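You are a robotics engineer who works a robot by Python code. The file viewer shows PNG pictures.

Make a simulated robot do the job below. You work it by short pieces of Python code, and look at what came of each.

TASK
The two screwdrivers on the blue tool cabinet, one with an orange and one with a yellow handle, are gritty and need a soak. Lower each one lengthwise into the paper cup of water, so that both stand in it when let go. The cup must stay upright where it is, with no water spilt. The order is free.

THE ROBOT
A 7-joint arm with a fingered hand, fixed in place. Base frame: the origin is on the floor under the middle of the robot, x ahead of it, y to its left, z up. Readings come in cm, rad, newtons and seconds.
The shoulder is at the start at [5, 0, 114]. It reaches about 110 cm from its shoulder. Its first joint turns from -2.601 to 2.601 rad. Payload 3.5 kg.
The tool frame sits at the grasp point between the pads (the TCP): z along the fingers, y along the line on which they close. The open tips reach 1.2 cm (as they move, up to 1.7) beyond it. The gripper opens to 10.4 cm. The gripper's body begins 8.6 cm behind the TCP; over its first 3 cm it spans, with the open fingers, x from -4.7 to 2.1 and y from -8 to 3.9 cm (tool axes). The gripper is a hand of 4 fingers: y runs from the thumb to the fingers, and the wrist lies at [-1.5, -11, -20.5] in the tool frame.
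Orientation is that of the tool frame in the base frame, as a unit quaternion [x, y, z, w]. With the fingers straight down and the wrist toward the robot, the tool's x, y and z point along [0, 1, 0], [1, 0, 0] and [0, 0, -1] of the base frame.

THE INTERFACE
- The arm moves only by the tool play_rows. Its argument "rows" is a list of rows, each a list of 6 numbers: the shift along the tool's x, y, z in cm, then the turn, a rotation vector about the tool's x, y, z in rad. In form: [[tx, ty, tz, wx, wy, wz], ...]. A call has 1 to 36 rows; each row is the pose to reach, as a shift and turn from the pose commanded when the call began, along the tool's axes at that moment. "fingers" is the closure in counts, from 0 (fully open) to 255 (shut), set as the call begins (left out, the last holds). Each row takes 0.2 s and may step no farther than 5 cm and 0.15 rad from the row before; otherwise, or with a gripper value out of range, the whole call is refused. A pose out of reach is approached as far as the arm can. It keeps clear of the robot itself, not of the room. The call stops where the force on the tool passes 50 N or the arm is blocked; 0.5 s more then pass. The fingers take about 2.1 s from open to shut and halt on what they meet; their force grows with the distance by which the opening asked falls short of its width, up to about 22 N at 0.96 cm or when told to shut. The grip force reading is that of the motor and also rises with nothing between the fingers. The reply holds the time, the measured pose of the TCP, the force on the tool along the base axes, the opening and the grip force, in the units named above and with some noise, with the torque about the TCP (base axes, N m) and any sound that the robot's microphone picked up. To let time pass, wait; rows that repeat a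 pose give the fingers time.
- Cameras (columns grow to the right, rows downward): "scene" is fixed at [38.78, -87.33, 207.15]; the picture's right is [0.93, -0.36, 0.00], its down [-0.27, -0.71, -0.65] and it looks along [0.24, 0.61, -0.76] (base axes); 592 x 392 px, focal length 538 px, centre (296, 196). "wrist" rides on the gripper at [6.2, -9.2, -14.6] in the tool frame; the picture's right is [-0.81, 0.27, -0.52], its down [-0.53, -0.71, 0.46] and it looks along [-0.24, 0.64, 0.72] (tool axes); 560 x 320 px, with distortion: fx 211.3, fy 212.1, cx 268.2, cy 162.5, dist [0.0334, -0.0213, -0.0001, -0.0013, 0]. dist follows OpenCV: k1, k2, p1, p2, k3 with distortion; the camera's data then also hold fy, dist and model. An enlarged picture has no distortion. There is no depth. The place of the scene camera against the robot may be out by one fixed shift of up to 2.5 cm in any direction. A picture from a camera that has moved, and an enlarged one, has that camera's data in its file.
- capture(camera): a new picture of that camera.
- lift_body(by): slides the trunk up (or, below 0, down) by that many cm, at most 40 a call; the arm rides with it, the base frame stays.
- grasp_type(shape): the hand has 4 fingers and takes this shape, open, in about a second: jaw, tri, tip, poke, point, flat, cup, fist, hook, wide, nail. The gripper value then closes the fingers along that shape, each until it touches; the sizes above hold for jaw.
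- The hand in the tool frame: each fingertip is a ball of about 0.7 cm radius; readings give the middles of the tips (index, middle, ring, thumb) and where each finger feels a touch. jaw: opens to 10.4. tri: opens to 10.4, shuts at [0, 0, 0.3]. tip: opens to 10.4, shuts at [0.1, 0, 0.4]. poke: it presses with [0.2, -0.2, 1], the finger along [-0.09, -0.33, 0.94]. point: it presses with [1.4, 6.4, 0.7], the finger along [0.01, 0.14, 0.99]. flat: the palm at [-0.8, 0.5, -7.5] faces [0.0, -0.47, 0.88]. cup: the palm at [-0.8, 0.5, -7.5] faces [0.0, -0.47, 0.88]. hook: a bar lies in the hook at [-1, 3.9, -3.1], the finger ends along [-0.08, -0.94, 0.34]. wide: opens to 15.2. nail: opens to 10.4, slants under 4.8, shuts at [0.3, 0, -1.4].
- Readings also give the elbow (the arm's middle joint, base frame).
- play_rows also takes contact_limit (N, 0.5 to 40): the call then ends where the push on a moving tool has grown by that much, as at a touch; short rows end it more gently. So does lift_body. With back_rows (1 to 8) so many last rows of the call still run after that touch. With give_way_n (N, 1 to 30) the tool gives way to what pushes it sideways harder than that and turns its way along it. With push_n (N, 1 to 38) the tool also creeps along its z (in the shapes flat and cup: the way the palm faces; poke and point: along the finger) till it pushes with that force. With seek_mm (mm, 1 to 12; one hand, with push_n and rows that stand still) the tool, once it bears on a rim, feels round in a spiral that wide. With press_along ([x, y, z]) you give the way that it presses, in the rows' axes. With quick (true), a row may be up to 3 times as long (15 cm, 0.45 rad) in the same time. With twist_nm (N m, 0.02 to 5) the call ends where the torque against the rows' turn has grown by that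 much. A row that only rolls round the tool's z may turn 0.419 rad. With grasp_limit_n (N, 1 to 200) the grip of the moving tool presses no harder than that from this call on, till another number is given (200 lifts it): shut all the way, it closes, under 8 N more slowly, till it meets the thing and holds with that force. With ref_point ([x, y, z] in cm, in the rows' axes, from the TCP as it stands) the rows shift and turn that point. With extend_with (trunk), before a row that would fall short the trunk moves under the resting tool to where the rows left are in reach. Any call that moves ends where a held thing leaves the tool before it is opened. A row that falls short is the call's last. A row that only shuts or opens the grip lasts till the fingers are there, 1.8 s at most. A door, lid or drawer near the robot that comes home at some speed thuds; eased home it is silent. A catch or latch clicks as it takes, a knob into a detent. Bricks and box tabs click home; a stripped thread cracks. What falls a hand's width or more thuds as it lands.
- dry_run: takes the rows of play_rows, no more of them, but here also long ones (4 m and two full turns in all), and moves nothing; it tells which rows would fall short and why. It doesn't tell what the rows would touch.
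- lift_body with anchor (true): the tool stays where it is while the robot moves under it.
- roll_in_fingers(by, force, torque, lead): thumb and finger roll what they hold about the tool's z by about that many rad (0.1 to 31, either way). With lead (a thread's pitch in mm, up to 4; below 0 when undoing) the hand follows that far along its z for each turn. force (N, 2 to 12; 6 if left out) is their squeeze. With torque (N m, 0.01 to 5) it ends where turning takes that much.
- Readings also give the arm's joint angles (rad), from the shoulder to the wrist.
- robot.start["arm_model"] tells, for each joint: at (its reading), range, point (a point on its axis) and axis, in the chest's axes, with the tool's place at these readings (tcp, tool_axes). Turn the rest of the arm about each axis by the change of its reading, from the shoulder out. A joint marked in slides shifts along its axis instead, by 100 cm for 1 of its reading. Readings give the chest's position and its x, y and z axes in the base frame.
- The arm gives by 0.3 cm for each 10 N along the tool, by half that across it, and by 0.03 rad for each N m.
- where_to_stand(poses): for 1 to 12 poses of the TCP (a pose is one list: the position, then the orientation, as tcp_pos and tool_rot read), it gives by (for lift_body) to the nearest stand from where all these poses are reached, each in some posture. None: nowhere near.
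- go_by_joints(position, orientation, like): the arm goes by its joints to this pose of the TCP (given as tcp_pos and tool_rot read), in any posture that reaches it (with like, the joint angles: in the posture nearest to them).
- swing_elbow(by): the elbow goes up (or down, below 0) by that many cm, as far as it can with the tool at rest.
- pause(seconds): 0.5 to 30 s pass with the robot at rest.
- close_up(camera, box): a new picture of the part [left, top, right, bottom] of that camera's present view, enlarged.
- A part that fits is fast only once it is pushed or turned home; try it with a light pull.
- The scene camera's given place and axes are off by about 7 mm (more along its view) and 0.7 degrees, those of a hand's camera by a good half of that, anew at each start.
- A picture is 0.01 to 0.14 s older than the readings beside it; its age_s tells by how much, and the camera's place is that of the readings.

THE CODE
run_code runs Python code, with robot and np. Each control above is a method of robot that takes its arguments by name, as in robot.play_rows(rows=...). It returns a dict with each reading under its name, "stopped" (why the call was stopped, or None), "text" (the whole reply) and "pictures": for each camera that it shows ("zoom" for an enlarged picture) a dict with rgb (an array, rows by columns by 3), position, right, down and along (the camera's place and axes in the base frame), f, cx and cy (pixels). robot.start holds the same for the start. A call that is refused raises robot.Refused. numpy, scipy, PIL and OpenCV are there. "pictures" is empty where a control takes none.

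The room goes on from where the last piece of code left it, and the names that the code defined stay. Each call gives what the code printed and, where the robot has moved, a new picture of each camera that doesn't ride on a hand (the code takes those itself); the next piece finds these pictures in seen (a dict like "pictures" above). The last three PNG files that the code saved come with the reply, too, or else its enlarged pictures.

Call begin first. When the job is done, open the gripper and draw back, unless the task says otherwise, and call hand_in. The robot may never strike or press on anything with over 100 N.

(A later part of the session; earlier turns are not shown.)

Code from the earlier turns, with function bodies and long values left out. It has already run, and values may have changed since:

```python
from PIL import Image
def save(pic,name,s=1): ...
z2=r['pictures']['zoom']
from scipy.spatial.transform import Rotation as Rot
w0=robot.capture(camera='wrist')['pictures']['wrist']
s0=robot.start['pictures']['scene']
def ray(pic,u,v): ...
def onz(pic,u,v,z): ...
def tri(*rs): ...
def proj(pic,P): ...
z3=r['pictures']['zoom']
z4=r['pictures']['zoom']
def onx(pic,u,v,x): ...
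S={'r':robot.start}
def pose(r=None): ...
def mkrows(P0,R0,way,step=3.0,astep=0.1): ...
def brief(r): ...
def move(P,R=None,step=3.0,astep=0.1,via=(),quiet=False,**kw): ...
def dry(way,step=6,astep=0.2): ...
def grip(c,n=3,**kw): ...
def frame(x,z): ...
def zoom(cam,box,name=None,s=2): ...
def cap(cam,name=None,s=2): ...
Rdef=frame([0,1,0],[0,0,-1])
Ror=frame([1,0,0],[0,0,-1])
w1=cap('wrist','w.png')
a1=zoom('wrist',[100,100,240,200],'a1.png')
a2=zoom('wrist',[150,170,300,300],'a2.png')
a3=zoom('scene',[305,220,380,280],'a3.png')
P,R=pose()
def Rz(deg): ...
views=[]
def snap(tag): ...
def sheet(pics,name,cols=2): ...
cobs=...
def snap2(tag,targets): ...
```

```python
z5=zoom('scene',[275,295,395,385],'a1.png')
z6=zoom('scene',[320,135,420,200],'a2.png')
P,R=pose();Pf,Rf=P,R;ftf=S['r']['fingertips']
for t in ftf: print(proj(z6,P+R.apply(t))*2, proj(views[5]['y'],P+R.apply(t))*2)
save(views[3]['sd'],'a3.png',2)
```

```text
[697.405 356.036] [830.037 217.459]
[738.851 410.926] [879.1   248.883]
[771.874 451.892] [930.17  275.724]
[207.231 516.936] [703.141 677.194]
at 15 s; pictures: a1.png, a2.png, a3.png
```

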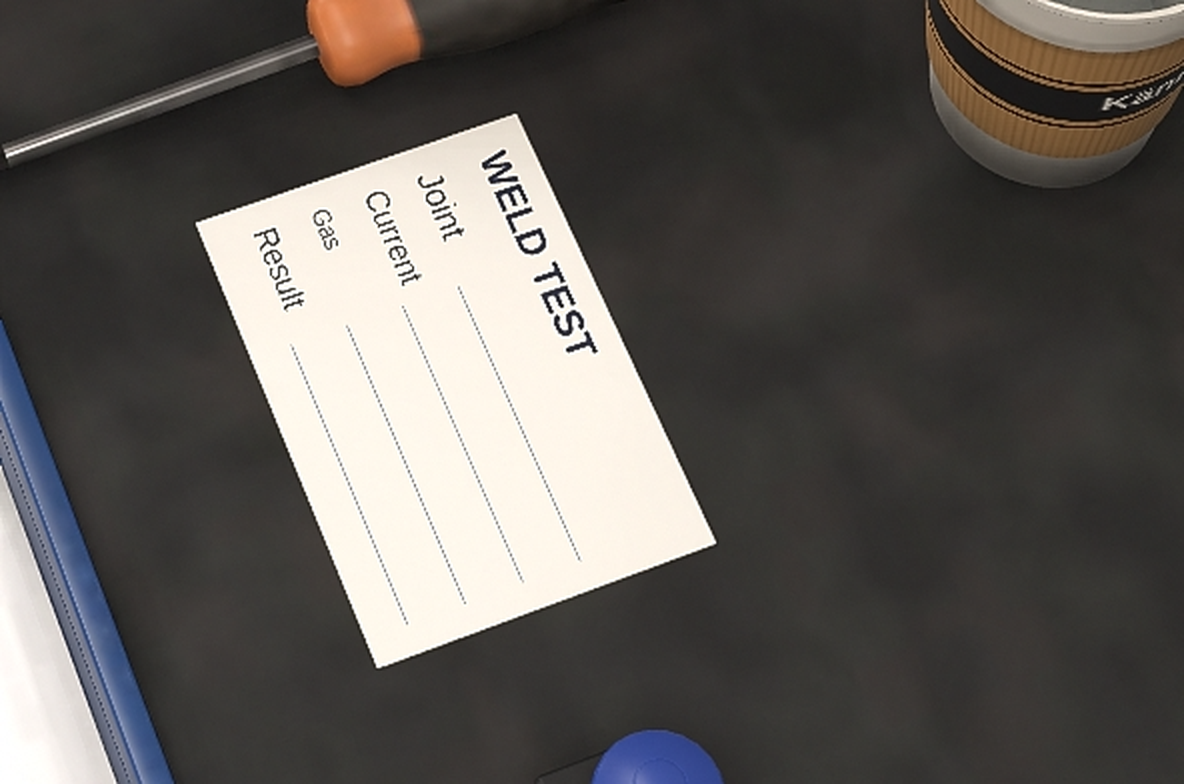

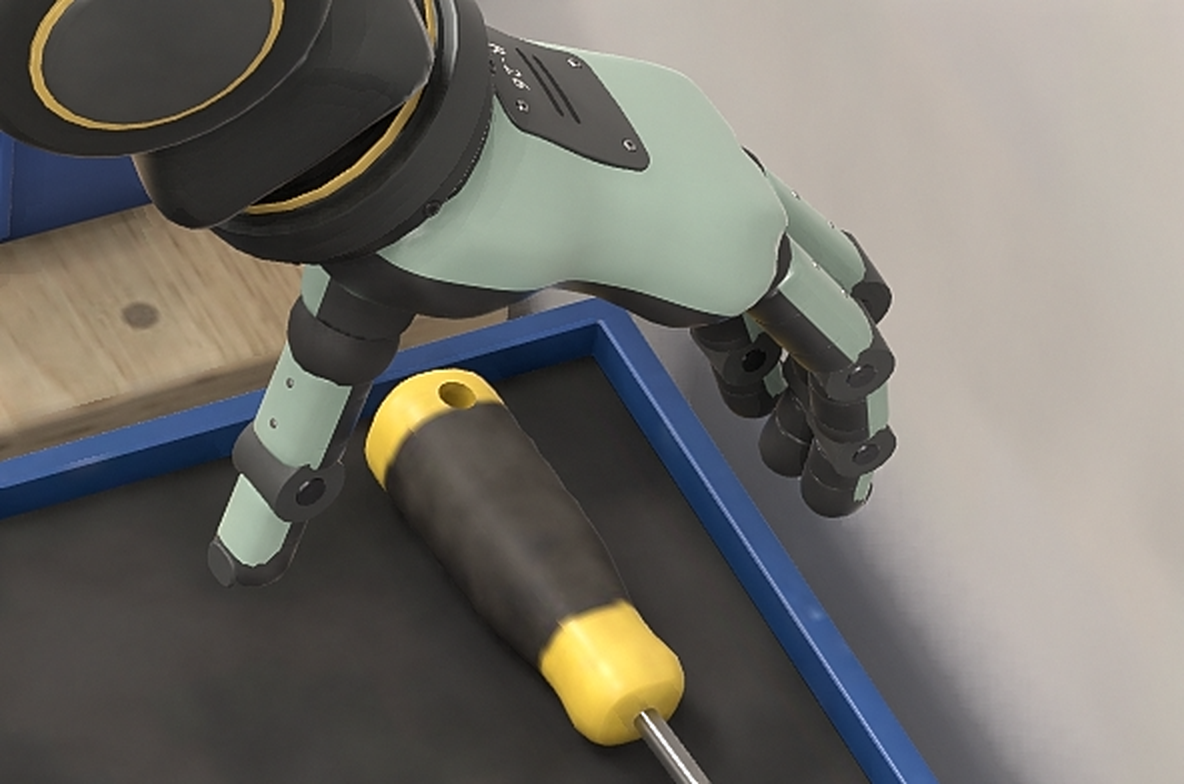

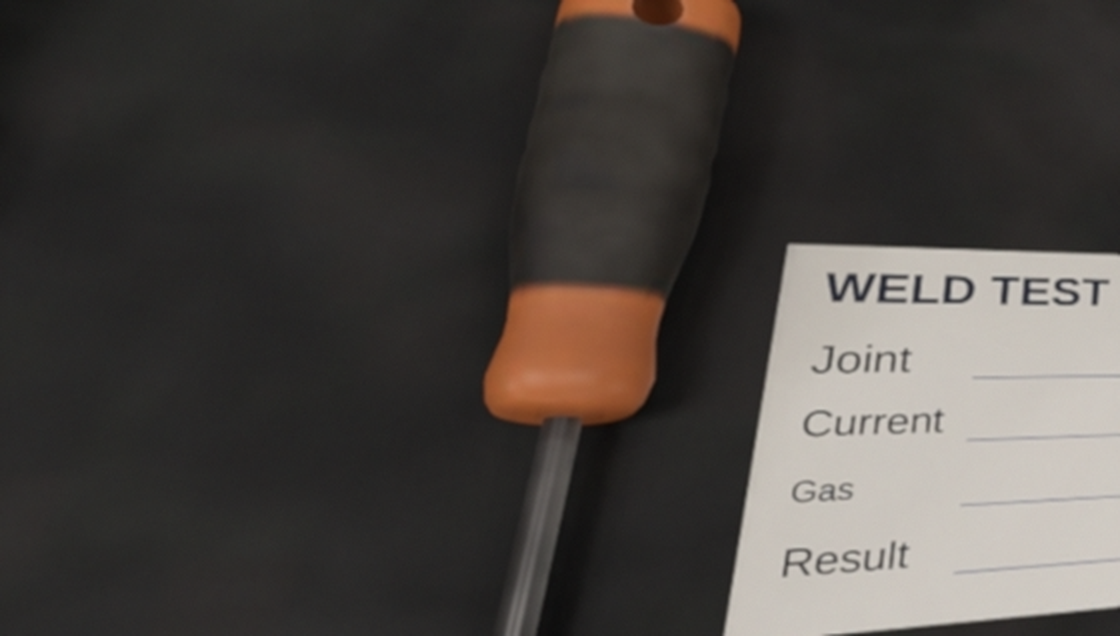

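```python
from scipy.optimize import least_squares
obs=[] # (name, pic, viewidx or 's', u, v)
for k,o in cobs.items():
    for i,u,v in o: obs.append((k,views[i]['card'],i,u,v))
for k,(u,v) in dict(TL=(517,113),TR=(717,543),BR=(377,668),BL=(195,222)).items(): obs.append((k,z5,'s',u/2,v/2))
obs.append(('hole',z4,'s',941/2,244/2))
for k,(u,v) in dict(yh=(457,395),ic=(603,320),sp=(815,614),bs=(140,316)).items(): obs.append((k,z6,'s',u/2,v/2))
obs.append(('ye',z2,'s',353,305))
for k,(u,v) in dict(yh=(207,196),ic=(228,70),sp=(608,186),ye=(879,379)).items(): obs.append((k,views[4]['y'],4,u/2,v/2))
for k,(u,v) in dict(yh=(415,204),ic=(418,98),sp=(650,232),bs=(10,166),ye=(829,441)).items(): obs.append((k,views[5]['y'],5,u/2,v/2))
obs.append(('bs',w0,6,175,191.5))
names=sorted(set(o[0] for o in obs))
X0=np.array([tri(*[ray(o[1],o[3],o[4]) for o in obs if o[0]==n])[0] for n in names])
def adj(pic,d,local=True):
    M=np.column_stack([pic['right'],pic['down'],pic['along']]);q=dict(pic)
    q['position']=np.array(pic['position'])+M@d[:3];M2=M@Rot.from_rotvec(d[3:6]).as_matrix()
    q['right'],q['down'],q['along']=M2.T;return q
fix=[(z6,'s',Pf+Rf.apply(t),uv) for t,uv in zip(ftf,[(748,388),(791,444),(832,486),(252,556)])]
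fixw=[(views[5]['y'],5,Pf+Rf.apply(t),uv) for t,uv in zip(ftf[:2],[(846,208),(894,240)])]
def res(x):
    ds,dw,dv,X=x[:6],x[6:12],x[12:54].reshape(7,6),x[54:].reshape(-1,3)
    out=[ds[:3]/1.5,ds[3:]/0.012,dw[:3]/0.35,dw[3:]/0.007,(dv[:,:3]/0.05).ravel(),(dv[:,3:]/0.0015).ravel()]
    for n,pic,i,u,v in obs:
        q=adj(pic,ds if i=='s' else dw+dv[i]);out.append((proj(q,X[names.index(n)])-[u,v])/1.2)
    for pic,i,Pp,uv in fix+fixw:
        q=adj(pic,ds if i=='s' else dw+dv[i]);out.append((proj(q,Pp)-np.array(uv)/2)/(3 if i=='s' else 2))
    z=np.array([X[names.index(n)][2] for n in('TL','TR','BR','BL')]);out.append((z-z.mean())/0.03)
    return np.concatenate(out)
sol=least_squares(res,np.concatenate([np.zeros(54),X0.ravel()]))
x=sol.x;DS,DW=x[:6],x[6:12];print(DS,DW,sol.cost);
cov=np.linalg.inv(sol.jac.T@sol.jac);sd=np.sqrt(np.diag(cov))
for n,p,s in zip(names,x[54:].reshape(-1,3),sd[54:].reshape(-1,3)): print(n,p,s)
print(res(x)[54:].round(1))
cs=lambda p:adj(p,DS);cw=lambda p:adj(p,DW)
```

```text
[-0.045 -0.971  1.572 -0.002 -0.006 -0.007] [-0.326  0.254 -0.232  0.002 -0.005  0.002] 8.31613991457096
BL [ 58.536 -30.839  96.041] [0.105 0.095 0.209]
BR [ 58.544 -43.593  96.04 ] [0.105 0.106 0.209]
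TL [ 67.575 -30.841  96.041] [0.077 0.084 0.208]
TR [ 67.567 -43.598  96.043] [0.086 0.095 0.21 ]
bs [90.086 17.696 89.701] [0.237 0.278 0.448]
hole [ 71.923 -27.997  99.116] [0.068 0.082 0.204]
ic [97.357  7.398 96.753] [0.172 0.153 0.255]
sp [97.692 -3.052 96.969] [0.127 0.096 0.179]
ye [ 93.354 -13.961  97.009] [0.111 0.084 0.154]
yh [91.883  4.427 99.079] [0.141 0.128 0.218]
[-0.2 -1.  -0.   0.1 -0.2  0.  -0.2  0.7  0.  -0.2 -0.3  0.2  0.3 -0.1
 -0.2 -0.1  0.1  0.6  0.3 -0.4 -0.1  0.4  0.1 -0.5  0.1  0.2  0.1 -0.1
  0.3 -0.1 -0.1  0.4 -0.1 -0.4 -0.2  0.2  0.1  0.2  0.1 -0.   0.4 -0.
 -0.2  0.1 -0.3  0.2  0.  -0.   0.3 -0.1  0.3 -0.   0.1 -0.2  0.3 -0.5
  0.  -0.  -0.6  0.1 -0.  -0.  -0.2  0.  -0.   0.1 -0.2  0.2  0.3  0.3
 -0.   0.2  0.3  0.2  0.1  0.2 -1.2  0.3  0.1 -1.  -0.1  0.3  0.   0.1
 -0.   0.  -0.  -0. ]
at 15 s; pictures: none, as the robot has not moved
```

```python
rimobs=[(cs(z3),[(u/2,v/2) for u,v in [(324,270),(500,111),(738,305),(555,464),(400,415),(680,424),(380,153),(660,175)]]),
(cw(views[0]['cup']),[(177,122),(280,36),(409,138),(300,217)]),
(cw(views[1]['cup']),[(686-560,85),(805-560,10),(1000-560,130),(890-560,201)]),
(cw(views[2]['cup']),[(123,392-318),(240,326-318),(444,452-318),(340,517-318)]),
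(cw(views[3]['cup']),[(732-560,395-318),(810-560,337-318),(981-560,455-318),(905-560,508-318)])]
def rr(x):
    return [np.linalg.norm(onz(p,u,v,x[2])[:2]-x[:2])-x[3] for p,l in rimobs for u,v in l]
s=least_squares(rr,[81,-35,107,4.5]);print('rim',s.x,np.round(s.fun,2));CUP=s.x.copy()
bobs=[(cs(z3),[(u/2,v/2) for u,v in [(470,653),(350,585),(560,622),(400,635)]]),(cw(views[0]['cup']),[(266,276),(225,261),(305,262)]),(cw(views[1]['cup']),[(872-560,308),(815-560,292),(925-560,293)])]
s=least_squares(lambda x:[np.linalg.norm(onz(p,u,v,96.05)[:2]-x[:2])-x[2] for p,l in bobs for u,v in l],[81,-35,3]);print('base',s.x,np.round(s.fun,2))
# water level and inner floor
for nm,l in dict(water=[(316,385),(470,281),(652,425),(380,310),(600,333)],floor=[(360,428),(455,388),(585,478),(540,415)]).items():
    s=least_squares(lambda x:[np.linalg.norm(onz(cw(a1),u/2,v/2,x[0])[:2]-CUP[:2])-x[1] for u,v in l],[100,3]);print(nm,s.x,np.round(s.fun,2))
# screwdrivers
print('O shaft start',tri(ray(cs(z4),512/2,425/2),ray(cw(views[3]['sd']),563/2,418/2),ray(cw(a2),583/2,488/2)))
print('O shaft end',tri(ray(cs(z4),91/2,576/2),ray(cw(a2),779/2,588/2)))
print('O tip',tri(ray(cs(z4),15/2,604/2),ray(cw(a2),808/2,602/2)))
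print('O butt',tri(ray(cs(z4),1003/2,258/2),ray(cw(a2),300/2,352/2)))
print('Y shaft start',tri(ray(cs(z6),646/2,718/2),ray(cw(views[4]['y']),598/2,318/2),ray(cw(views[5]['y']),638/2,348/2)))
print('Y tip',tri(ray(cs(z2),368,326),ray(cw(views[4]['y']),917/2,390/2)))
print('Y butt',tri(ray(cw(views[4]['y']),130/2,222/2),ray(cs(z6),415/2,385/2)))
for nm,pic,l in [('O',cs(z4),[(893,197),(950,357),(760,245),(815,405),(690,277),(745,428),(615,316),(655,443)]),('Y',cs(z6),[(384,487),(503,404),(470,605),(590,520),(540,665),(626,600)])]:
    for a,b in zip(l[::2],l[1::2]):
        A=onz(pic,a[0]/2,a[1]/2,97.6);B=onz(pic,b[0]/2,b[1]/2,97.6);print(nm,(A+B)/2,np.linalg.norm(A-B))
```

```text
rim [ 80.956 -35.071 107.247   4.501] [-0.01  0.    0.02  0.01  0.1   0.02 -0.02 -0.22  0.08 -0.12 -0.03  0.1
  0.01  0.08  0.04 -0.15  0.02  0.01 -0.02  0.    0.02  0.08  0.03 -0.06]
base [ 80.967 -35.064   3.023] [-0.    0.06 -0.05  0.09  0.12  0.08 -0.11 -0.11 -0.04 -0.04]
water [102.145   3.626] [ 0.03  0.12 -0.01 -0.03 -0.11]
floor [97.792  2.949] [ 0.09  0.08 -0.09 -0.07]
O shaft start (array([ 63.022, -27.645,  97.222]), [0.11322727217192287, 0.11035349562161008, 0.2045194156557742])
O shaft end (array([ 54.401, -27.557,  96.594]), [0.09165113168807269, 0.09165113168807143])
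O tip (array([ 52.923, -27.559,  96.396]), [0.02078634618963087, 0.02078634618962789])
O butt (array([ 73.377, -27.583,  97.125]), [0.1707502262572341, 0.17075022625723915])
Y shaft start (array([92.449, -4.785, 97.312]), [0.033669934850925363, 0.0660335221098574, 0.033681168978380464])
Y tip (array([ 93.485, -15.564,  96.808]), [0.04362886709613959, 0.04362886709615566])
Y butt (array([91.128,  5.588, 98.399]), [0.2933559569817187, 0.2933559569816981])
O [ 71.71  -27.717  97.6  ] 3.7409894564270343
O [ 68.825 -27.783  97.6  ] 3.7031340557244143
O [ 67.309 -27.869  97.6  ] 3.495724165360956
O [ 65.581 -27.861  97.6  ] 2.8965932688958196
Y [91.645  4.292 97.6  ] 4.010514487705202
Y [91.946  0.219 97.6  ] 3.9947618790528256
Y [92.143 -2.168 97.6  ] 2.921761727813699
at 15 s; pictures: none, as the robot has not moved
```

```python
move([69.8,-27.7,110],Ror,via=[([78,-15,116],Rz(45)*Ror)],step=2.5,astep=0.09)
for c in (175,140,105):
    r=grip(c,n=5)
```

```text
{'t': 19.7, 'stopped': None, 'tcp_pos': [69.72, -27.71, 110.32], 'tool_rot': [1.0, 0.0, -0.004, -0.002], 'ft_force': [1.0, 0.5, 0.0], 'moment': [-0.03, 0.02, 0.02], 'finger_gap': 10.4, 'grasp_force': 0.0, 'joint angles': [0.258, 1.824, 0.138, 0.138, -0.618, -1.63, 1.211]}
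    fingertips: [[0.6, 5.83, 0.34], [-1.14, 5.93, 0.38], [-2.75, 5.83, 0.02], [-0.03, -5.91, 0.14]] | joints allow a turn about the tool's z of: [0.698, -2.269]
{'t': 22.2, 'stopped': None, 'tcp_pos': [69.73, -27.7, 110.32], 'tool_rot': [1.0, 0.0, -0.004, -0.002], 'ft_force': [0.2, 1.0, -0.4], 'moment': [0.01, 0.0, 0.0], 'finger_gap': 3.34, 'grasp_force': 0.0, 'joint angles': [0.258, 1.824, 0.138, 0.138, -0.62, -1.628, 1.21]}
    mean force: [0.01, -0.14, -0.04] | fingertips: [[0.62, 2.3, 0.37], [-1.08, 2.42, 0.39], [-2.69, 2.48, 0.0], [-0.03, -2.44, 0.35]] | joints allow a turn about the tool's z of: [0.698, -2.269]
{'t': 23.8, 'stopped': None, 'tcp_pos': [69.73, -27.7, 110.32], 'tool_rot': [1.0, 0.0, -0.004, -0.002], 'ft_force': [0.5, -0.2, -0.1], 'moment': [0.01, -0.02, 0.01], 'finger_gap': 4.53, 'grasp_force': 0.0, 'joint angles': [0.258, 1.824, 0.138, 0.138, -0.62, -1.628, 1.21]}
    mean force: [-0.02, -0.05, 0.0] | fingertips: [[0.67, 3.0, 0.41], [-1.03, 3.17, 0.37], [-2.77, 3.17, 0.0], [0.01, -3.21, 0.28]] | joints allow a turn about the tool's z of: [0.698, -2.269]
{'t': 25.4, 'stopped': None, 'tcp_pos': [69.72, -27.7, 110.32], 'tool_rot': [1.0, 0.0, -0.004, -0.002], 'ft_force': [-0.6, -0.8, -0.4], 'moment': [0.04, 0.01, -0.02], 'finger_gap': 5.94, 'grasp_force': 0.1, 'joint angles': [0.258, 1.824, 0.138, 0.138, -0.62, -1.628, 1.21]}
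    mean force: [0.04, -0.13, -0.25] | fingertips: [[0.56, 3.72, 0.5], [-1.13, 3.7, 0.43], [-2.73, 3.83, 0.01], [-0.05, -3.77, 0.31]] | joints allow a turn about the tool's z of: [0.698, -2.269]
at 25 s; pictures: scene
```

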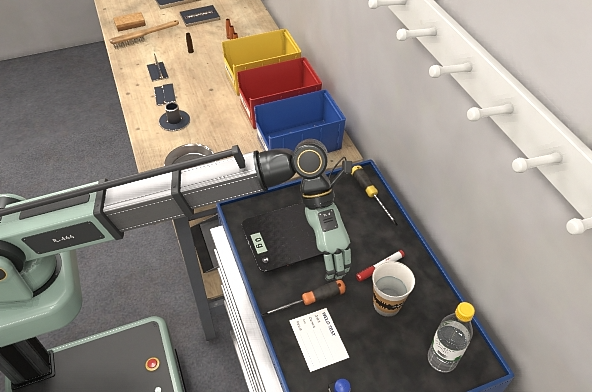

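```python
a=np.radians(7)
Rg=frame([np.cos(a),0,np.sin(a)],[0,0,-1])
move([69.8,-27.7,101.5],Rg,step=1.5)
b1=zoom('wrist',[170,120,350,290],'a1.png')
b2=zoom('scene',[285,255,365,315],'a2.png')
```

```text
{'t': 27.2, 'stopped': None, 'tcp_pos': [69.97, -27.79, 101.31], 'tool_rot': [0.998, 0.001, 0.062, 0.0], 'ft_force': [1.0, -0.1, 0.2], 'moment': [0.02, -0.05, -0.02], 'finger_gap': 5.94, 'grasp_force': 0.2, 'joint angles': [0.269, 1.691, 0.119, 0.119, -0.597, -1.412, 1.354]}
    fingertips: [[0.56, 3.72, 0.5], [-1.13, 3.7, 0.43], [-2.73, 3.83, 0.01], [-0.05, -3.77, 0.31]] | joints allow a turn about the tool's z of: [1.047, -3.316]
at 27 s; pictures: scene, a1.png, a2.png
```

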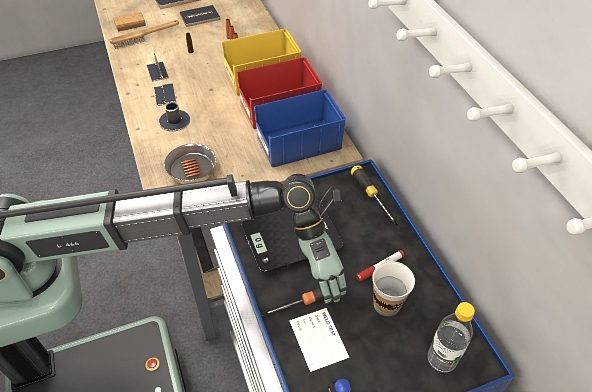

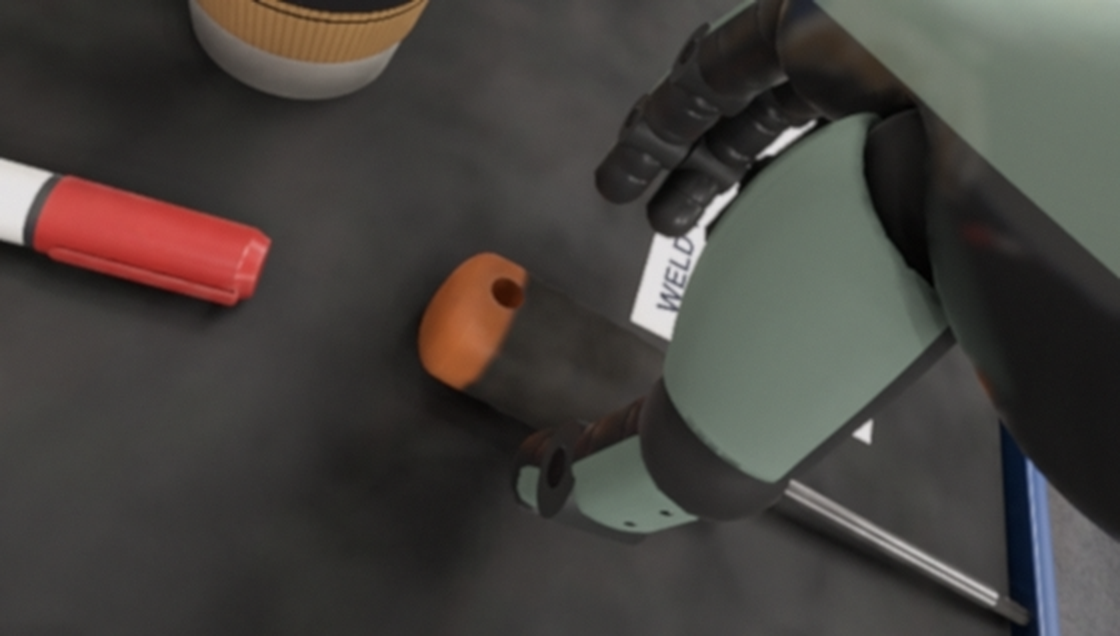

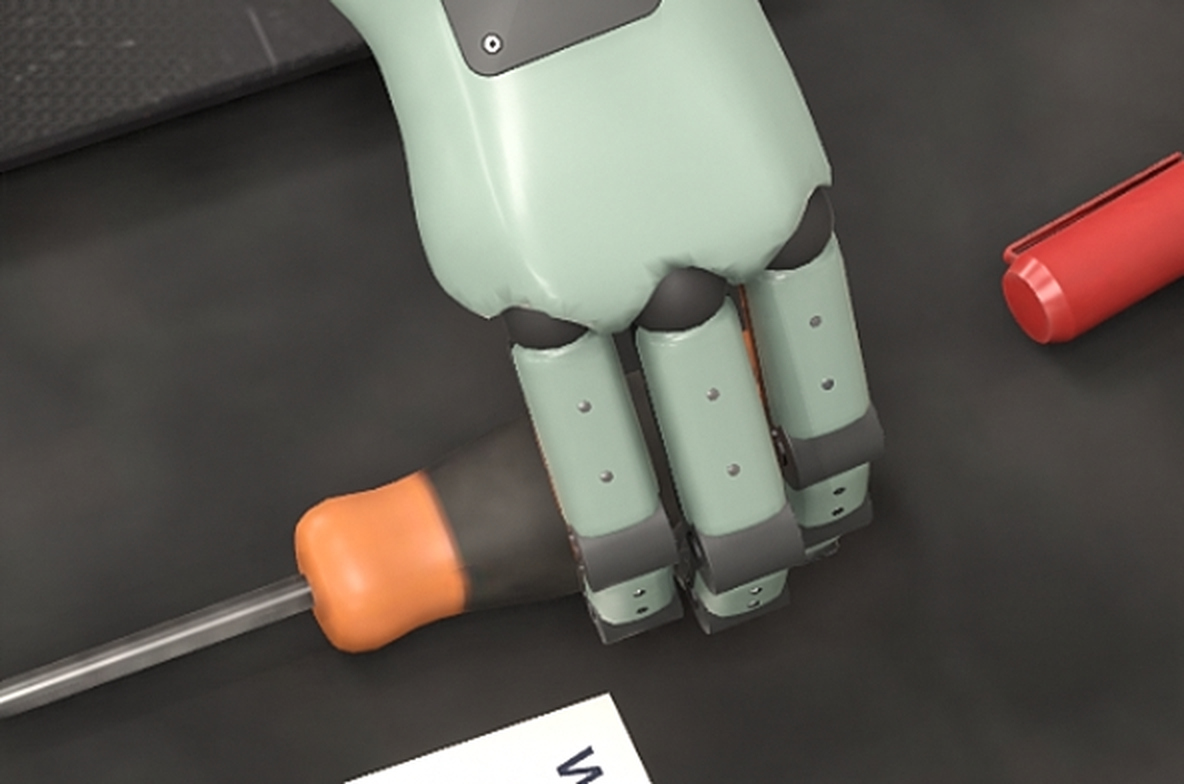

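```python
print(proj(cw(b1),[71.92,-28.0,99.12])*2, proj(cw(b1),[54.4,-27.56,96.6])*2)
print(tri(ray(cw(b1),508/2,292/2),ray(cs(z4),941/2,244/2)),tri(ray(cw(b1),998/2,602/2),ray(cs(z4),91/2,576/2)))
move([69.8,-27.7,98.3],Rg,step=0.6,contact_limit=4)
move([69.8,-27.7,97.1],Rg,step=0.15,contact_limit=2.5)
```

```text
[506.431 295.107] [991.947 603.192]
(array([ 71.907, -28.046,  99.195]), [0.022176767561752304, 0.02217676756177135]) (array([ 54.396, -27.649,  96.759]), [0.07616861660943787, 0.07616861660944291])
{'t': 28.8, 'stopped': None, 'tcp_pos': [69.73, -27.78, 98.42], 'tool_rot': [0.998, 0.001, 0.062, 0.0], 'ft_force': [0.5, -0.8, 0.4], 'moment': [-0.01, -0.03, 0.0], 'finger_gap': 5.94, 'grasp_force': 0.1, 'joint angles': [0.269, 1.642, 0.115, 0.115, -0.6, -1.372, 1.381]}
    fingertips: [[0.56, 3.72, 0.5], [-1.13, 3.7, 0.43], [-2.73, 3.83, 0.01], [-0.05, -3.77, 0.31]] | joints allow a turn about the tool's z of: [1.047, -3.491]
{'t': 31.1, 'stopped': "stopped in row 9: the force on the tool changed by as much as was asked; the commanded pose now lies on the row's line, as far along as the tool got", 'tcp_pos': [69.85, -27.67, 97.48], 'tool_rot': [0.998, 0.0, 0.061, 0.002], 'ft_force': [-0.7, 0.3, 1.3], 'moment': [-0.03, 0.0, 0.04], 'finger_gap': 5.96, 'grasp_force': 0.1, 'joint angles': [0.265, 1.627, 0.115, 0.115, -0.607, -1.361, 1.395]}
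    fingertips: [[0.56, 3.72, 0.5], [-1.13, 3.7, 0.43], [-2.73, 3.83, 0.01], [-0.05, -3.77, 0.31]] | touch: [-, [-1.49, 3.62, 1.19], -, -] | joints allow a turn about the tool's z of: [1.047, -3.491] | stopped in row 9: the force on the tool changed by as much as was asked; the commanded pose now lies on the row's line, as far along as the tool got
at 31 s; pictures: scene
```

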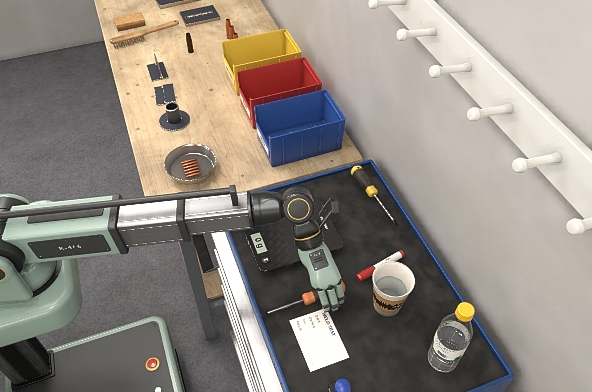

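```python
move([69.85,-27.7,97.8],Rg,step=0.2)
grip(150,n=3)
grip(255,n=6,grasp_limit_n=16)
b1=zoom('wrist',[170,120,350,290],'a1.png')
b2=zoom('scene',[265,255,365,325],'a2.png')
```

```text
{'t': 32.0, 'stopped': None, 'tcp_pos': [69.8, -27.88, 97.82], 'tool_rot': [0.998, 0.0, 0.061, 0.002], 'ft_force': [-0.6, -0.6, 0.1], 'moment': [0.01, -0.02, -0.04], 'finger_gap': 6.05, 'grasp_force': 0.1, 'joint angles': [0.269, 1.634, 0.115, 0.115, -0.604, -1.365, 1.388]}
    fingertips: [[0.56, 3.72, 0.5], [-1.11, 3.83, 0.39], [-2.73, 3.83, 0.01], [-0.02, -3.96, 0.32]] | joints allow a turn about the tool's z of: [1.047, -3.491]
{'t': 33.3, 'stopped': None, 'tcp_pos': [69.79, -27.88, 97.82], 'tool_rot': [0.998, 0.0, 0.061, 0.002], 'ft_force': [-0.2, -0.1, 0.7], 'moment': [-0.04, 0.03, -0.03], 'finger_gap': 4.36, 'grasp_force': 0.3, 'joint angles': [0.269, 1.634, 0.115, 0.115, -0.604, -1.365, 1.388]}
    mean force: [0.06, 0.05, -0.09] | fingertips: [[0.55, 2.76, 0.35], [-1.12, 2.75, 0.4], [-2.71, 2.94, 0.02], [0.01, -2.94, 0.35]] | joints allow a turn about the tool's z of: [1.047, -3.491]
{'t': 35.7, 'stopped': None, 'tcp_pos': [69.8, -27.9, 97.83], 'tool_rot': [0.998, 0.001, 0.061, 0.002], 'ft_force': [-0.8, -1.0, -0.2], 'moment': [0.0, -0.02, 0.06], 'finger_gap': 2.66, 'grasp_force': 15.4, 'joint angles': [0.269, 1.634, 0.115, 0.115, -0.604, -1.365, 1.386]}
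    mean force: [0.04, -0.38, 0.27] | fingertips: [[0.59, 1.88, 0.44], [-1.08, 1.9, 0.35], [-2.88, 1.85, -0.03], [0.05, -2.15, 0.26]] | touch: [[0.61, 1.51, 0.27], [-1.09, 1.41, 0.31], [-2.68, 1.3, 0.0], [0.01, -1.72, 0.31]] | joints allow a turn about the tool's z of: [1.047, -3.491]
at 36 s; pictures: scene, a1.png, a2.png
```

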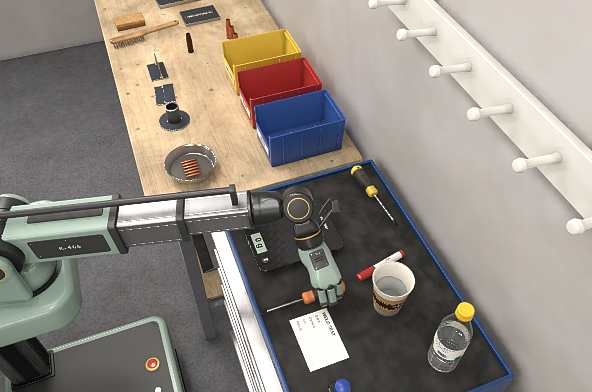

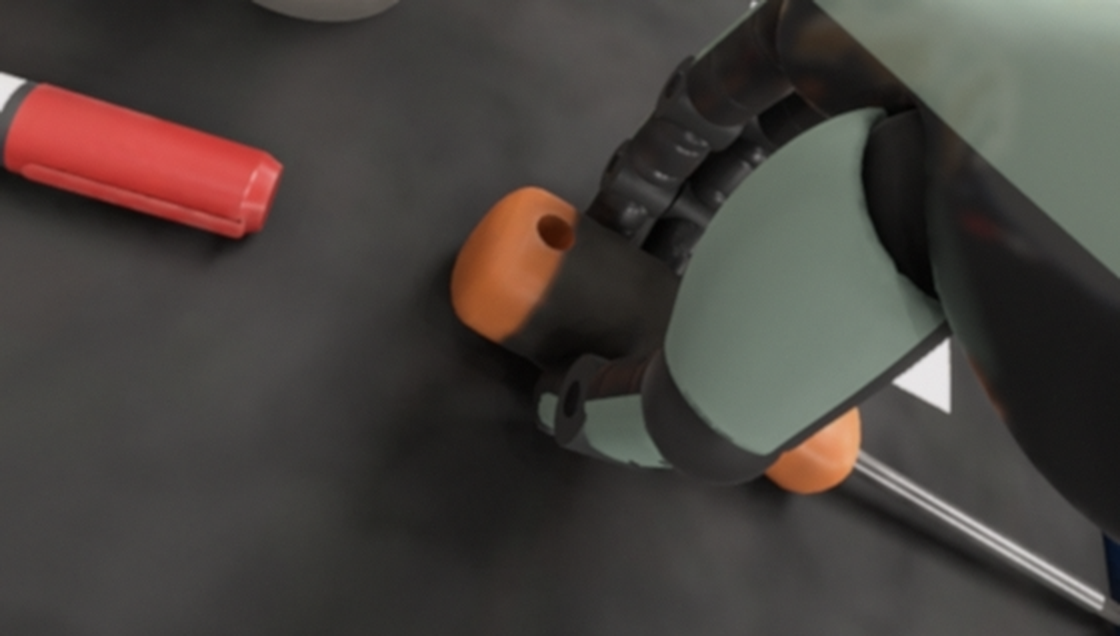

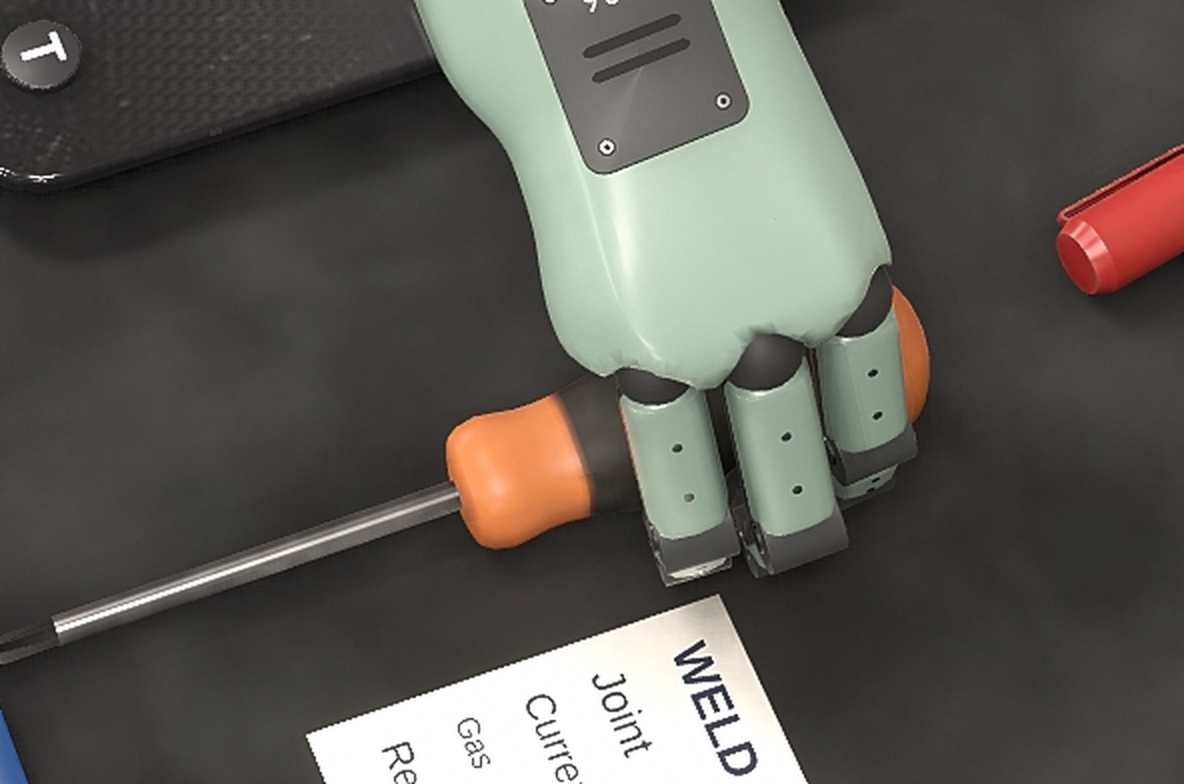

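```python
move([70.3,-27.8,103],Rg,step=0.6)
r=robot.pause(seconds=1);S['r']=r;brief(r)
b1=zoom('wrist',[190,130,400,320],'a1.png')
b2=zoom('scene',[255,245,365,325],'a2.png')
```

```text
{'t': 38.0, 'stopped': None, 'tcp_pos': [70.12, -27.6, 102.87], 'tool_rot': [0.998, -0.003, 0.06, -0.004], 'ft_force': [-0.7, -0.5, 0.0], 'moment': [-0.02, -0.05, -0.01], 'finger_gap': 2.64, 'grasp_force': 16.2, 'joint angles': [0.267, 1.714, 0.122, 0.122, -0.588, -1.442, 1.349]}
    fingertips: [[0.59, 1.88, 0.44], [-1.08, 1.9, 0.35], [-2.72, 1.93, 0.06], [-0.04, -2.33, 0.35]] | touch: [[0.59, 1.59, 0.32], [-1.11, 1.43, 0.32], [-2.61, 1.28, 0.01], [-0.01, -1.78, 0.29]] | joints allow a turn about the tool's z of: [0.873, -3.316]
{'t': 39.0, 'stopped': None, 'tcp_pos': [70.13, -27.6, 102.88], 'tool_rot': [0.998, -0.003, 0.06, -0.004], 'ft_force': [-0.6, 0.0, -0.1], 'moment': [0.02, -0.08, -0.03], 'finger_gap': 2.64, 'grasp_force': 16.5, 'joint angles': [0.267, 1.714, 0.122, 0.122, -0.588, -1.442, 1.349]}
    mean force: [-0.1, -0.03, -0.97] | fingertips: [[0.59, 1.88, 0.44], [-1.08, 1.9, 0.35], [-2.72, 1.93, 0.06], [-0.04, -2.33, 0.35]] | touch: [[0.57, 1.45, 0.27], [-1.12, 1.39, 0.24], [-2.72, 1.35, 0.02], [0.0, -1.77, 0.29]]
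at 39 s; pictures: scene, a1.png, a2.png
```

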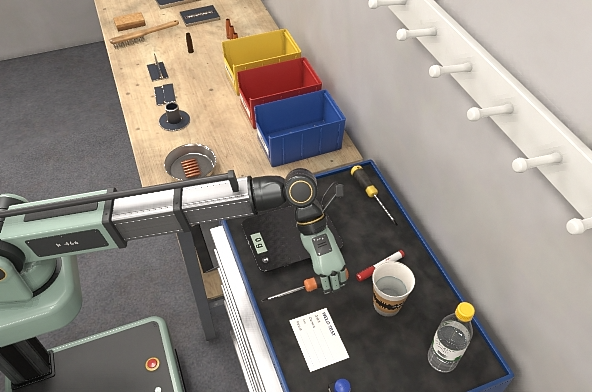

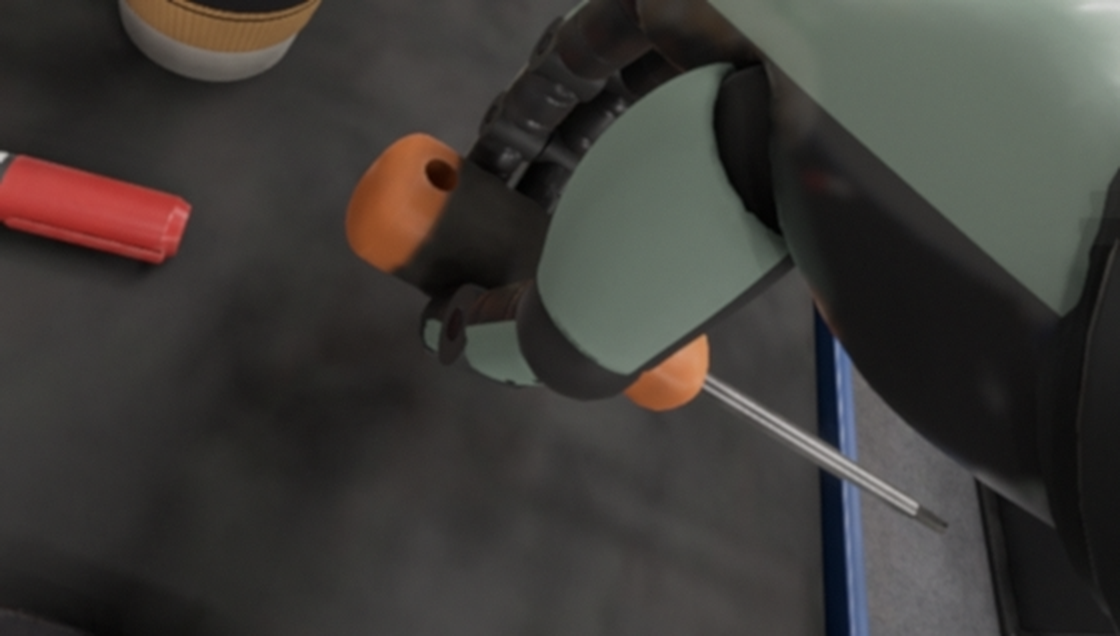

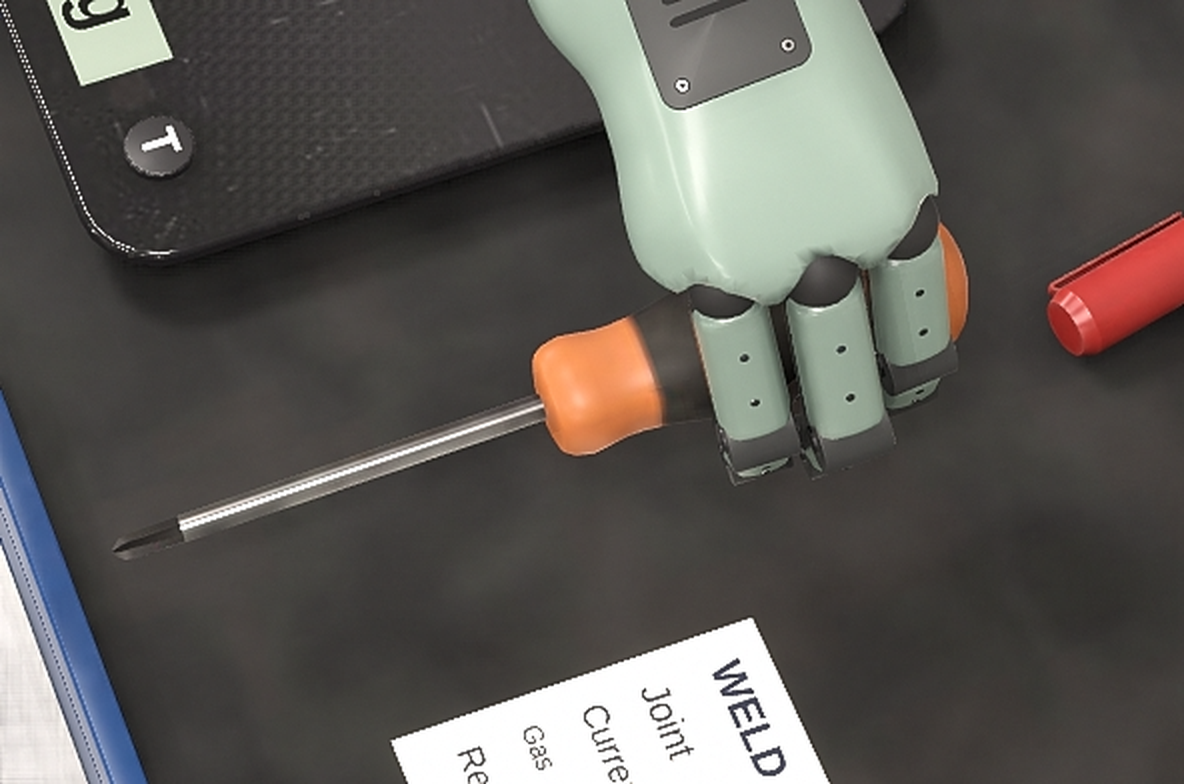

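```python
P,R=pose()
def tt(*rs):
    P,R=pose();p,e=tri(*rs);return R.inv().apply(p-P),p,np.round(e,2)
print('tip',tt(ray(cw(b1),947/2,528/2),ray(cs(b2),113/2,551/2)))
print('shaftend',tt(ray(cw(b1),917/2,511/2),ray(cs(b2),181/2,529/2)))
print('shaftstart',tt(ray(cw(b1),704/2,381/2),ray(cs(b2),542/2,407/2)))
def Rup(psi): 
    p=np.radians(psi);return frame([0,0,1],[np.cos(p),np.sin(p),0])
def lean(phi,deg):
    p=np.radians(phi);return Rot.from_rotvec(np.radians(deg)*np.array([-np.sin(p),np.cos(p),0]))
dry([([70,-27.7,122],Rg),([72,-30,127],Rup(-25)),([81,-35,127],Rup(-25)),([81,-35,117],Rup(-25)),([79,-39.5,112],lean(-115,25)*Rup(-25))])
```

```text
tip (array([-16.819,  -0.69 ,  -0.374]), array([ 53.392, -26.804, 101.242]), array([0.02, 0.02]))
shaftend (array([-15.281,  -0.678,  -0.403]), array([ 54.914, -26.826, 101.455]), array([0.13, 0.13]))
shaftstart (array([-6.781, -0.425, -0.238]), array([ 63.372, -27.133, 102.308]), array([0.28, 0.28]))
would fall short: row 16, 17, 18, 19 (row 16: joint 7 at its end (1 is at the shoulder); short by 2.2 cm and 0.035 rad; another posture of the arm reaches the last pose; with extend_with the robot looks for a place from which the rows are in reach)
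fingertips at the last pose, as now bent (base frame): [[78.7, -41.5, 111.8], [79.0, -40.9, 110.3], [79.0, -40.1, 108.8], [80.3, -37.8, 113.0]]
at 39 s; pictures: scene
```

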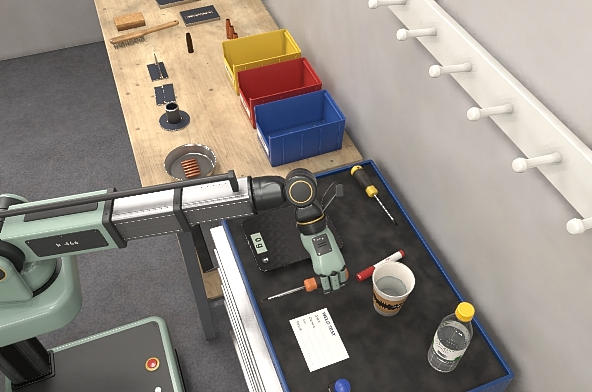

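```python
AM=robot.start['arm_model'];print(S['r']['chest position'],S['r']['trunk travel left (down, up)'])
def fk(q,chest=None,full=False):
    chest=np.array(S['r']['chest position'] if chest is None else chest)
    Rm=np.eye(3);t=np.zeros(3);pts=[]
    for i in range(7):
        ax=np.array(AM['axis'][i]);p=np.array(AM['point'][i]);d=q[i]-AM['at'][i]
        pts.append(Rm@p+t+chest)
        if AM['slides'][i]: t=t+Rm@ax*100*d
        else:
            Q=Rot.from_rotvec(ax*d).as_matrix();t=t+Rm@(p-Q@p);Rm=Rm@Q
    P=Rm@np.array(AM['tcp'])+t+chest;R=Rot.from_matrix(Rm@np.array(AM['tool_axes']).T)
    return (P,R,pts) if full else (P,R)
def ik(P,R,q0):
    def f(x):
        p,r=fk([x[0],x[1],x[2],x[2],x[3],x[4],x[5]]);return np.r_[p-P,30*(r.inv()*R).as_rotvec()]
    x=least_squares(f,[q0[0],q0[1],q0[2],q0[4],q0[5],q0[6]]).x
    return np.array([x[0],x[1],x[2],x[2],x[3],x[4],x[5]])
q=S['r']['joint angles'];print(fk(q)[0],pose()[0])
def path(way,q=None,n=8,show=True):
    q=S['r']['joint angles'] if q is None else q;Pa,Ra=fk(q)
    for P,R in way:
        rv=(Ra.inv()*R).as_rotvec()
        for i in range(1,n+1):
            q=ik(Pa+(np.array(P)-Pa)*i/n,Ra*Rot.from_rotvec(rv*i/n),q)
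            if show and i in(n//2,n): print(q.round(2), fk(q,full=True)[2][5].round(1))
        Pa,Ra=np.array(P,float),R
    return q
for psi in (-25,0,45,60):
    print('psi',psi)
    path([([70,-27.7,122],Rg),([72,-30,127],Rup(psi)),([81,-35,127],Rup(psi)),([81,-35,115],Rup(psi))])
```

```text
[0.07, 0.01, 113.9] [-62.5, 8.5]
[ 70.461 -27.755 102.84 ] [ 70.13 -27.6  102.88]
psi -25
[ 0.27  1.86  0.13  0.13 -0.59 -1.56  1.27] [ 66.3 -16.8 132.7]
[ 0.27  1.99  0.15  0.15 -0.59 -1.66  1.19] [ 66.  -16.7 142.2]
[ 0.25  1.96  0.09  0.09 -0.75 -1.17  1.81] [ 57.6 -13.5 136. ]
[ 0.21  1.78  0.08  0.08 -1.4  -0.89  2.87] [ 58.1 -11.3 125.5]
[ 0.23  1.76  0.1   0.1  -1.4  -0.86  2.89] [ 62.6 -13.8 125.5]
[ 0.26  1.75  0.13  0.13 -1.41 -0.84  2.9 ] [ 67.1 -16.3 125.5]
[ 0.26  1.66  0.12  0.12 -1.49 -0.83  3.02] [ 67.1 -16.3 119.5]
[ 0.26  1.56  0.12  0.12 -1.58 -0.83  3.15] [ 67.1 -16.3 113.5]
psi 0
[ 0.27  1.86  0.13  0.13 -0.59 -1.56  1.27] [ 66.3 -16.8 132.7]
[ 0.27  1.99  0.15  0.15 -0.59 -1.66  1.19] [ 66.  -16.7 142.2]
[ 0.34  1.98  0.09  0.09 -0.43 -1.06  1.55] [ 54.6 -17.8 137. ]
[ 0.39  1.8   0.06  0.06 -0.87 -0.34  2.41] [ 51.5 -18.9 125.5]
[ 0.4   1.78  0.08  0.08 -0.89 -0.32  2.44] [ 56.  -21.4 125.5]
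[ 0.41  1.76  0.11  0.11 -0.91 -0.3   2.46] [ 60.5 -23.9 125.5]
[ 0.41  1.66  0.1   0.1  -1.21 -0.26  2.77] [ 60.5 -23.9 119.5]
[ 0.41  1.56  0.1   0.1  -1.6  -0.24  3.17] [ 60.5 -23.9 113.5]
psi 45
[ 0.27  1.86  0.13  0.13 -0.59 -1.56  1.27] [ 66.3 -16.8 132.7]
[ 0.27  1.99  0.15  0.15 -0.59 -1.66  1.19] [ 66.  -16.7 142.2]
[ 0.51  2.    0.1   0.1   0.17 -1.1   1.02] [ 52.4 -26.8 138.5]
[ 0.69  1.77  0.09  0.09  1.39 -0.85  0.26] [ 49.7 -36.7 125.5]
[ 0.67  1.75  0.12  0.12  1.4  -0.83  0.25] [ 54.2 -39.2 125.5]
[ 0.66  1.74  0.14  0.14  1.41 -0.81  0.23] [ 58.7 -41.7 125.5]
[ 0.66  1.65  0.14  0.14  1.49 -0.8   0.11] [ 58.7 -41.7 119.5]
[ 0.66  1.56  0.14  0.14  1.58 -0.8  -0.01] [ 58.7 -41.7 113.5]
psi 60
[ 0.27  1.86  0.13  0.13 -0.59 -1.56  1.27] [ 66.3 -16.8 132.7]
[ 0.27  1.99  0.15  0.15 -0.59 -1.66  1.19] [ 66.  -16.7 142.2]
[ 0.56  1.99  0.11  0.11  0.33 -1.17  0.87] [ 52.7 -29.8 138.9]
[ 0.73  1.75  0.12  0.12  1.49 -1.14  0.2 ] [ 52.2 -42.3 125.5]
[ 0.71  1.74  0.15  0.15  1.49 -1.12  0.19] [ 56.7 -44.8 125.5]
[ 0.7   1.73  0.17  0.17  1.49 -1.11  0.17] [ 61.2 -47.3 125.5]
[ 0.7   1.65  0.17  0.17  1.53 -1.1   0.08] [ 61.2 -47.3 119.5]
[ 0.7   1.56  0.17  0.17  1.57 -1.1  -0.01] [ 61.2 -47.3 113.5]
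at 39 s; pictures: none, as the robot has not moved
```

```python
qf=ik(np.array([70,-27,128.]),Rup(-25),[0.2,1.78,0.08,0.08,1.7,0.89,-0.25]);print(qf)
path([([81,-35,127],Rup(-25)),([81,-35,117],Rup(-25)),([79,-39.5,112],lean(-115,25)*Rup(-25)),([85,-32,113],lean(35,22)*Rup(-25))],q=qf)
move([70,-27.7,122],Rg,step=1.5)
move([70,-27,128],Rup(45),step=1.5,astep=0.06)
```

```text
[ 0.161  1.809  0.066  0.066  1.748  0.942 -0.296]
[ 0.21  1.78  0.1   0.1   1.74  0.89 -0.27] [ 61.6 -12.3 126. ]
[ 0.26  1.75  0.13  0.13  1.73  0.84 -0.24] [ 67.1 -16.3 125.5]
[ 0.26  1.67  0.12  0.12  1.66  0.83 -0.14] [ 67.1 -16.3 120.5]
[ 0.26  1.59  0.12  0.12  1.59  0.83 -0.03] [ 67.1 -16.3 115.5]
[0.29 1.59 0.12 0.12 1.78 0.79 0.01] [ 66.1 -18.5 115.4]
[0.34 1.59 0.12 0.12 1.98 0.74 0.03] [ 64.9 -21.2 115.3]
[ 0.26  1.57  0.13  0.13  1.71  0.82 -0.11] [ 68.  -17.  113.6]
[ 0.2   1.54  0.13  0.13  1.48  0.87 -0.3 ] [ 70.6 -13.6 111.9]
{'t': 42.2, 'stopped': None, 'tcp_pos': [70.39, -27.6, 122.02], 'tool_rot': [0.998, 0.0, 0.061, -0.001], 'ft_force': [0.2, 0.6, -1.2], 'moment': [-0.02, -0.06, -0.02], 'finger_gap': 2.62, 'grasp_force': 15.8, 'joint angles': [0.265, 1.99, 0.148, 0.148, -0.59, -1.665, 1.192]}
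    fingertips: [[0.58, 1.88, 0.4], [-1.08, 1.9, 0.35], [-2.76, 1.87, -0.04], [0.01, -2.23, 0.28]] | touch: [[0.59, 1.47, 0.25], [-1.06, 1.53, 0.23], [-2.75, 1.36, -0.05], [-0.05, -1.71, 0.3]] | joints allow a turn about the tool's z of: [0.524, -2.269]
{'t': 48.0, 'stopped': None, 'tcp_pos': [69.78, -27.22, 127.89], 'tool_rot': [0.653, 0.271, 0.654, -0.269], 'ft_force': [-0.6, -0.1, -1.2], 'moment': [-0.02, 0.04, 0.0], 'finger_gap': 2.61, 'grasp_force': 16.4, 'joint angles': [0.672, 1.794, 0.079, 0.079, 1.367, -0.833, 0.3]}
    fingertips: [[0.52, 1.86, 0.41], [-1.08, 1.9, 0.35], [-2.71, 1.85, 0.15], [0.01, -2.23, 0.28]] | touch: [[0.65, 1.49, 0.31], [-1.17, 1.41, 0.29], [-2.77, 1.41, -0.02], [0.0, -1.81, 0.36]] | joints allow a turn about the tool's z of: [2.094, -2.618]
at 48 s; pictures: scene
```

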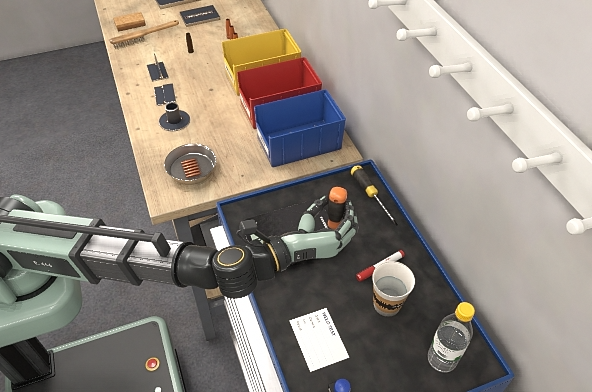

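```python
TIP=np.array([-16.85,-0.69,-0.35])
q0=np.array(S['r']['joint angles'])
for s in np.linspace(0,1,6):
    p,r=fk(q0+(qf-q0)*s);print(p.round(1),(p+r.apply(TIP)).round(1))
r=robot.go_by_joints(position=[70,-27,128],orientation=[float(x) for x in Rup(-25).as_quat()],like=[float(x) for x in qf]);S['r']=r;brief(r)
b1=zoom('wrist',[190,130,400,320],'a1.png')
P,R=pose();c=proj(cs(s0),P+R.apply([-7,0,0]))
b2=zoom('scene',[c[0]-68,c[1]-48,c[0]+68,c[1]+42],'a2.png')
```

```text
[ 70.  -27.3 127.9] [ 69.3 -27.  111. ]
[ 73.3 -27.6 131. ] [ 74.9 -28.  114.2]
[ 74.7 -28.2 132.8] [ 77.6 -29.1 116.2]
[ 74.6 -28.6 133. ] [ 77.4 -29.7 116.4]
[ 72.9 -28.4 131.3] [ 74.8 -29.  114.5]
[ 70. -27. 128.] [ 69.9 -26.2 111.2]
Traceback (most recent call last):
  File "code20", line 6, in <module>
    r=robot.go_by_joints(position=[70,-27,128],orientation=[float(x) for x in Rup(-25).as_quat()],like=[float(x) for x in qf]);S['r']=r;brief(r)
Refused: it found no way there; nothing moved
at 48 s; pictures: scene
```

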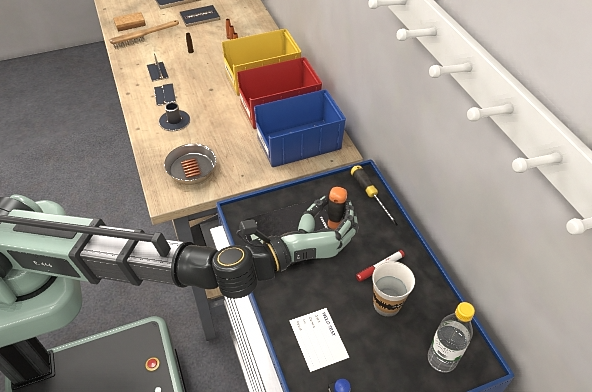

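```python
q0=np.array(S['r']['joint angles']);P0,R0=pose();pf,rf=fk(q0)
way=[]
for s in np.linspace(0,1,19)[1:]:
    p,r=fk(q0+(qf-q0)*s);way.append((p+(P0-pf),r*rf.inv()*R0))
r=dry(way);print({k:v for k,v in r.items() if k not in('text','pictures')})
dry([([81,-35,127],Rup(45)),([81,-35,117],Rup(45)),([84.5,-38.5,112],lean(-45,25)*Rup(45))])
dry([([81,-35,127],Rup(45)),([81,-35,117],Rup(45)),([80,-30.5,112],lean(105,25)*Rup(45))])
```

```text
every row is in reach
fingertips at the last pose, as now bent (base frame): [[69.3, -28.7, 128.7], [69.3, -28.7, 127.0], [69.0, -28.6, 125.4], [70.9, -25.0, 128.1]]
{'stopped': None, 'every row is in reach': '', 'fingertips at the last pose, as now bent (base frame)': [[69.3, -28.7, 128.7], [69.3, -28.7, 127.0], [69.0, -28.6, 125.4], [70.9, -25.0, 128.1]]}
every row is in reach
fingertips at the last pose, as now bent (base frame): [[86.2, -39.5, 111.9], [85.7, -39.0, 110.3], [85.0, -38.7, 108.9], [83.3, -36.8, 113.0]]
every row is in reach
fingertips at the last pose, as now bent (base frame): [[81.5, -31.1, 113.3], [81.7, -31.8, 111.7], [81.7, -32.6, 110.3], [78.7, -28.8, 111.2]]
at 48 s; pictures: scene
```

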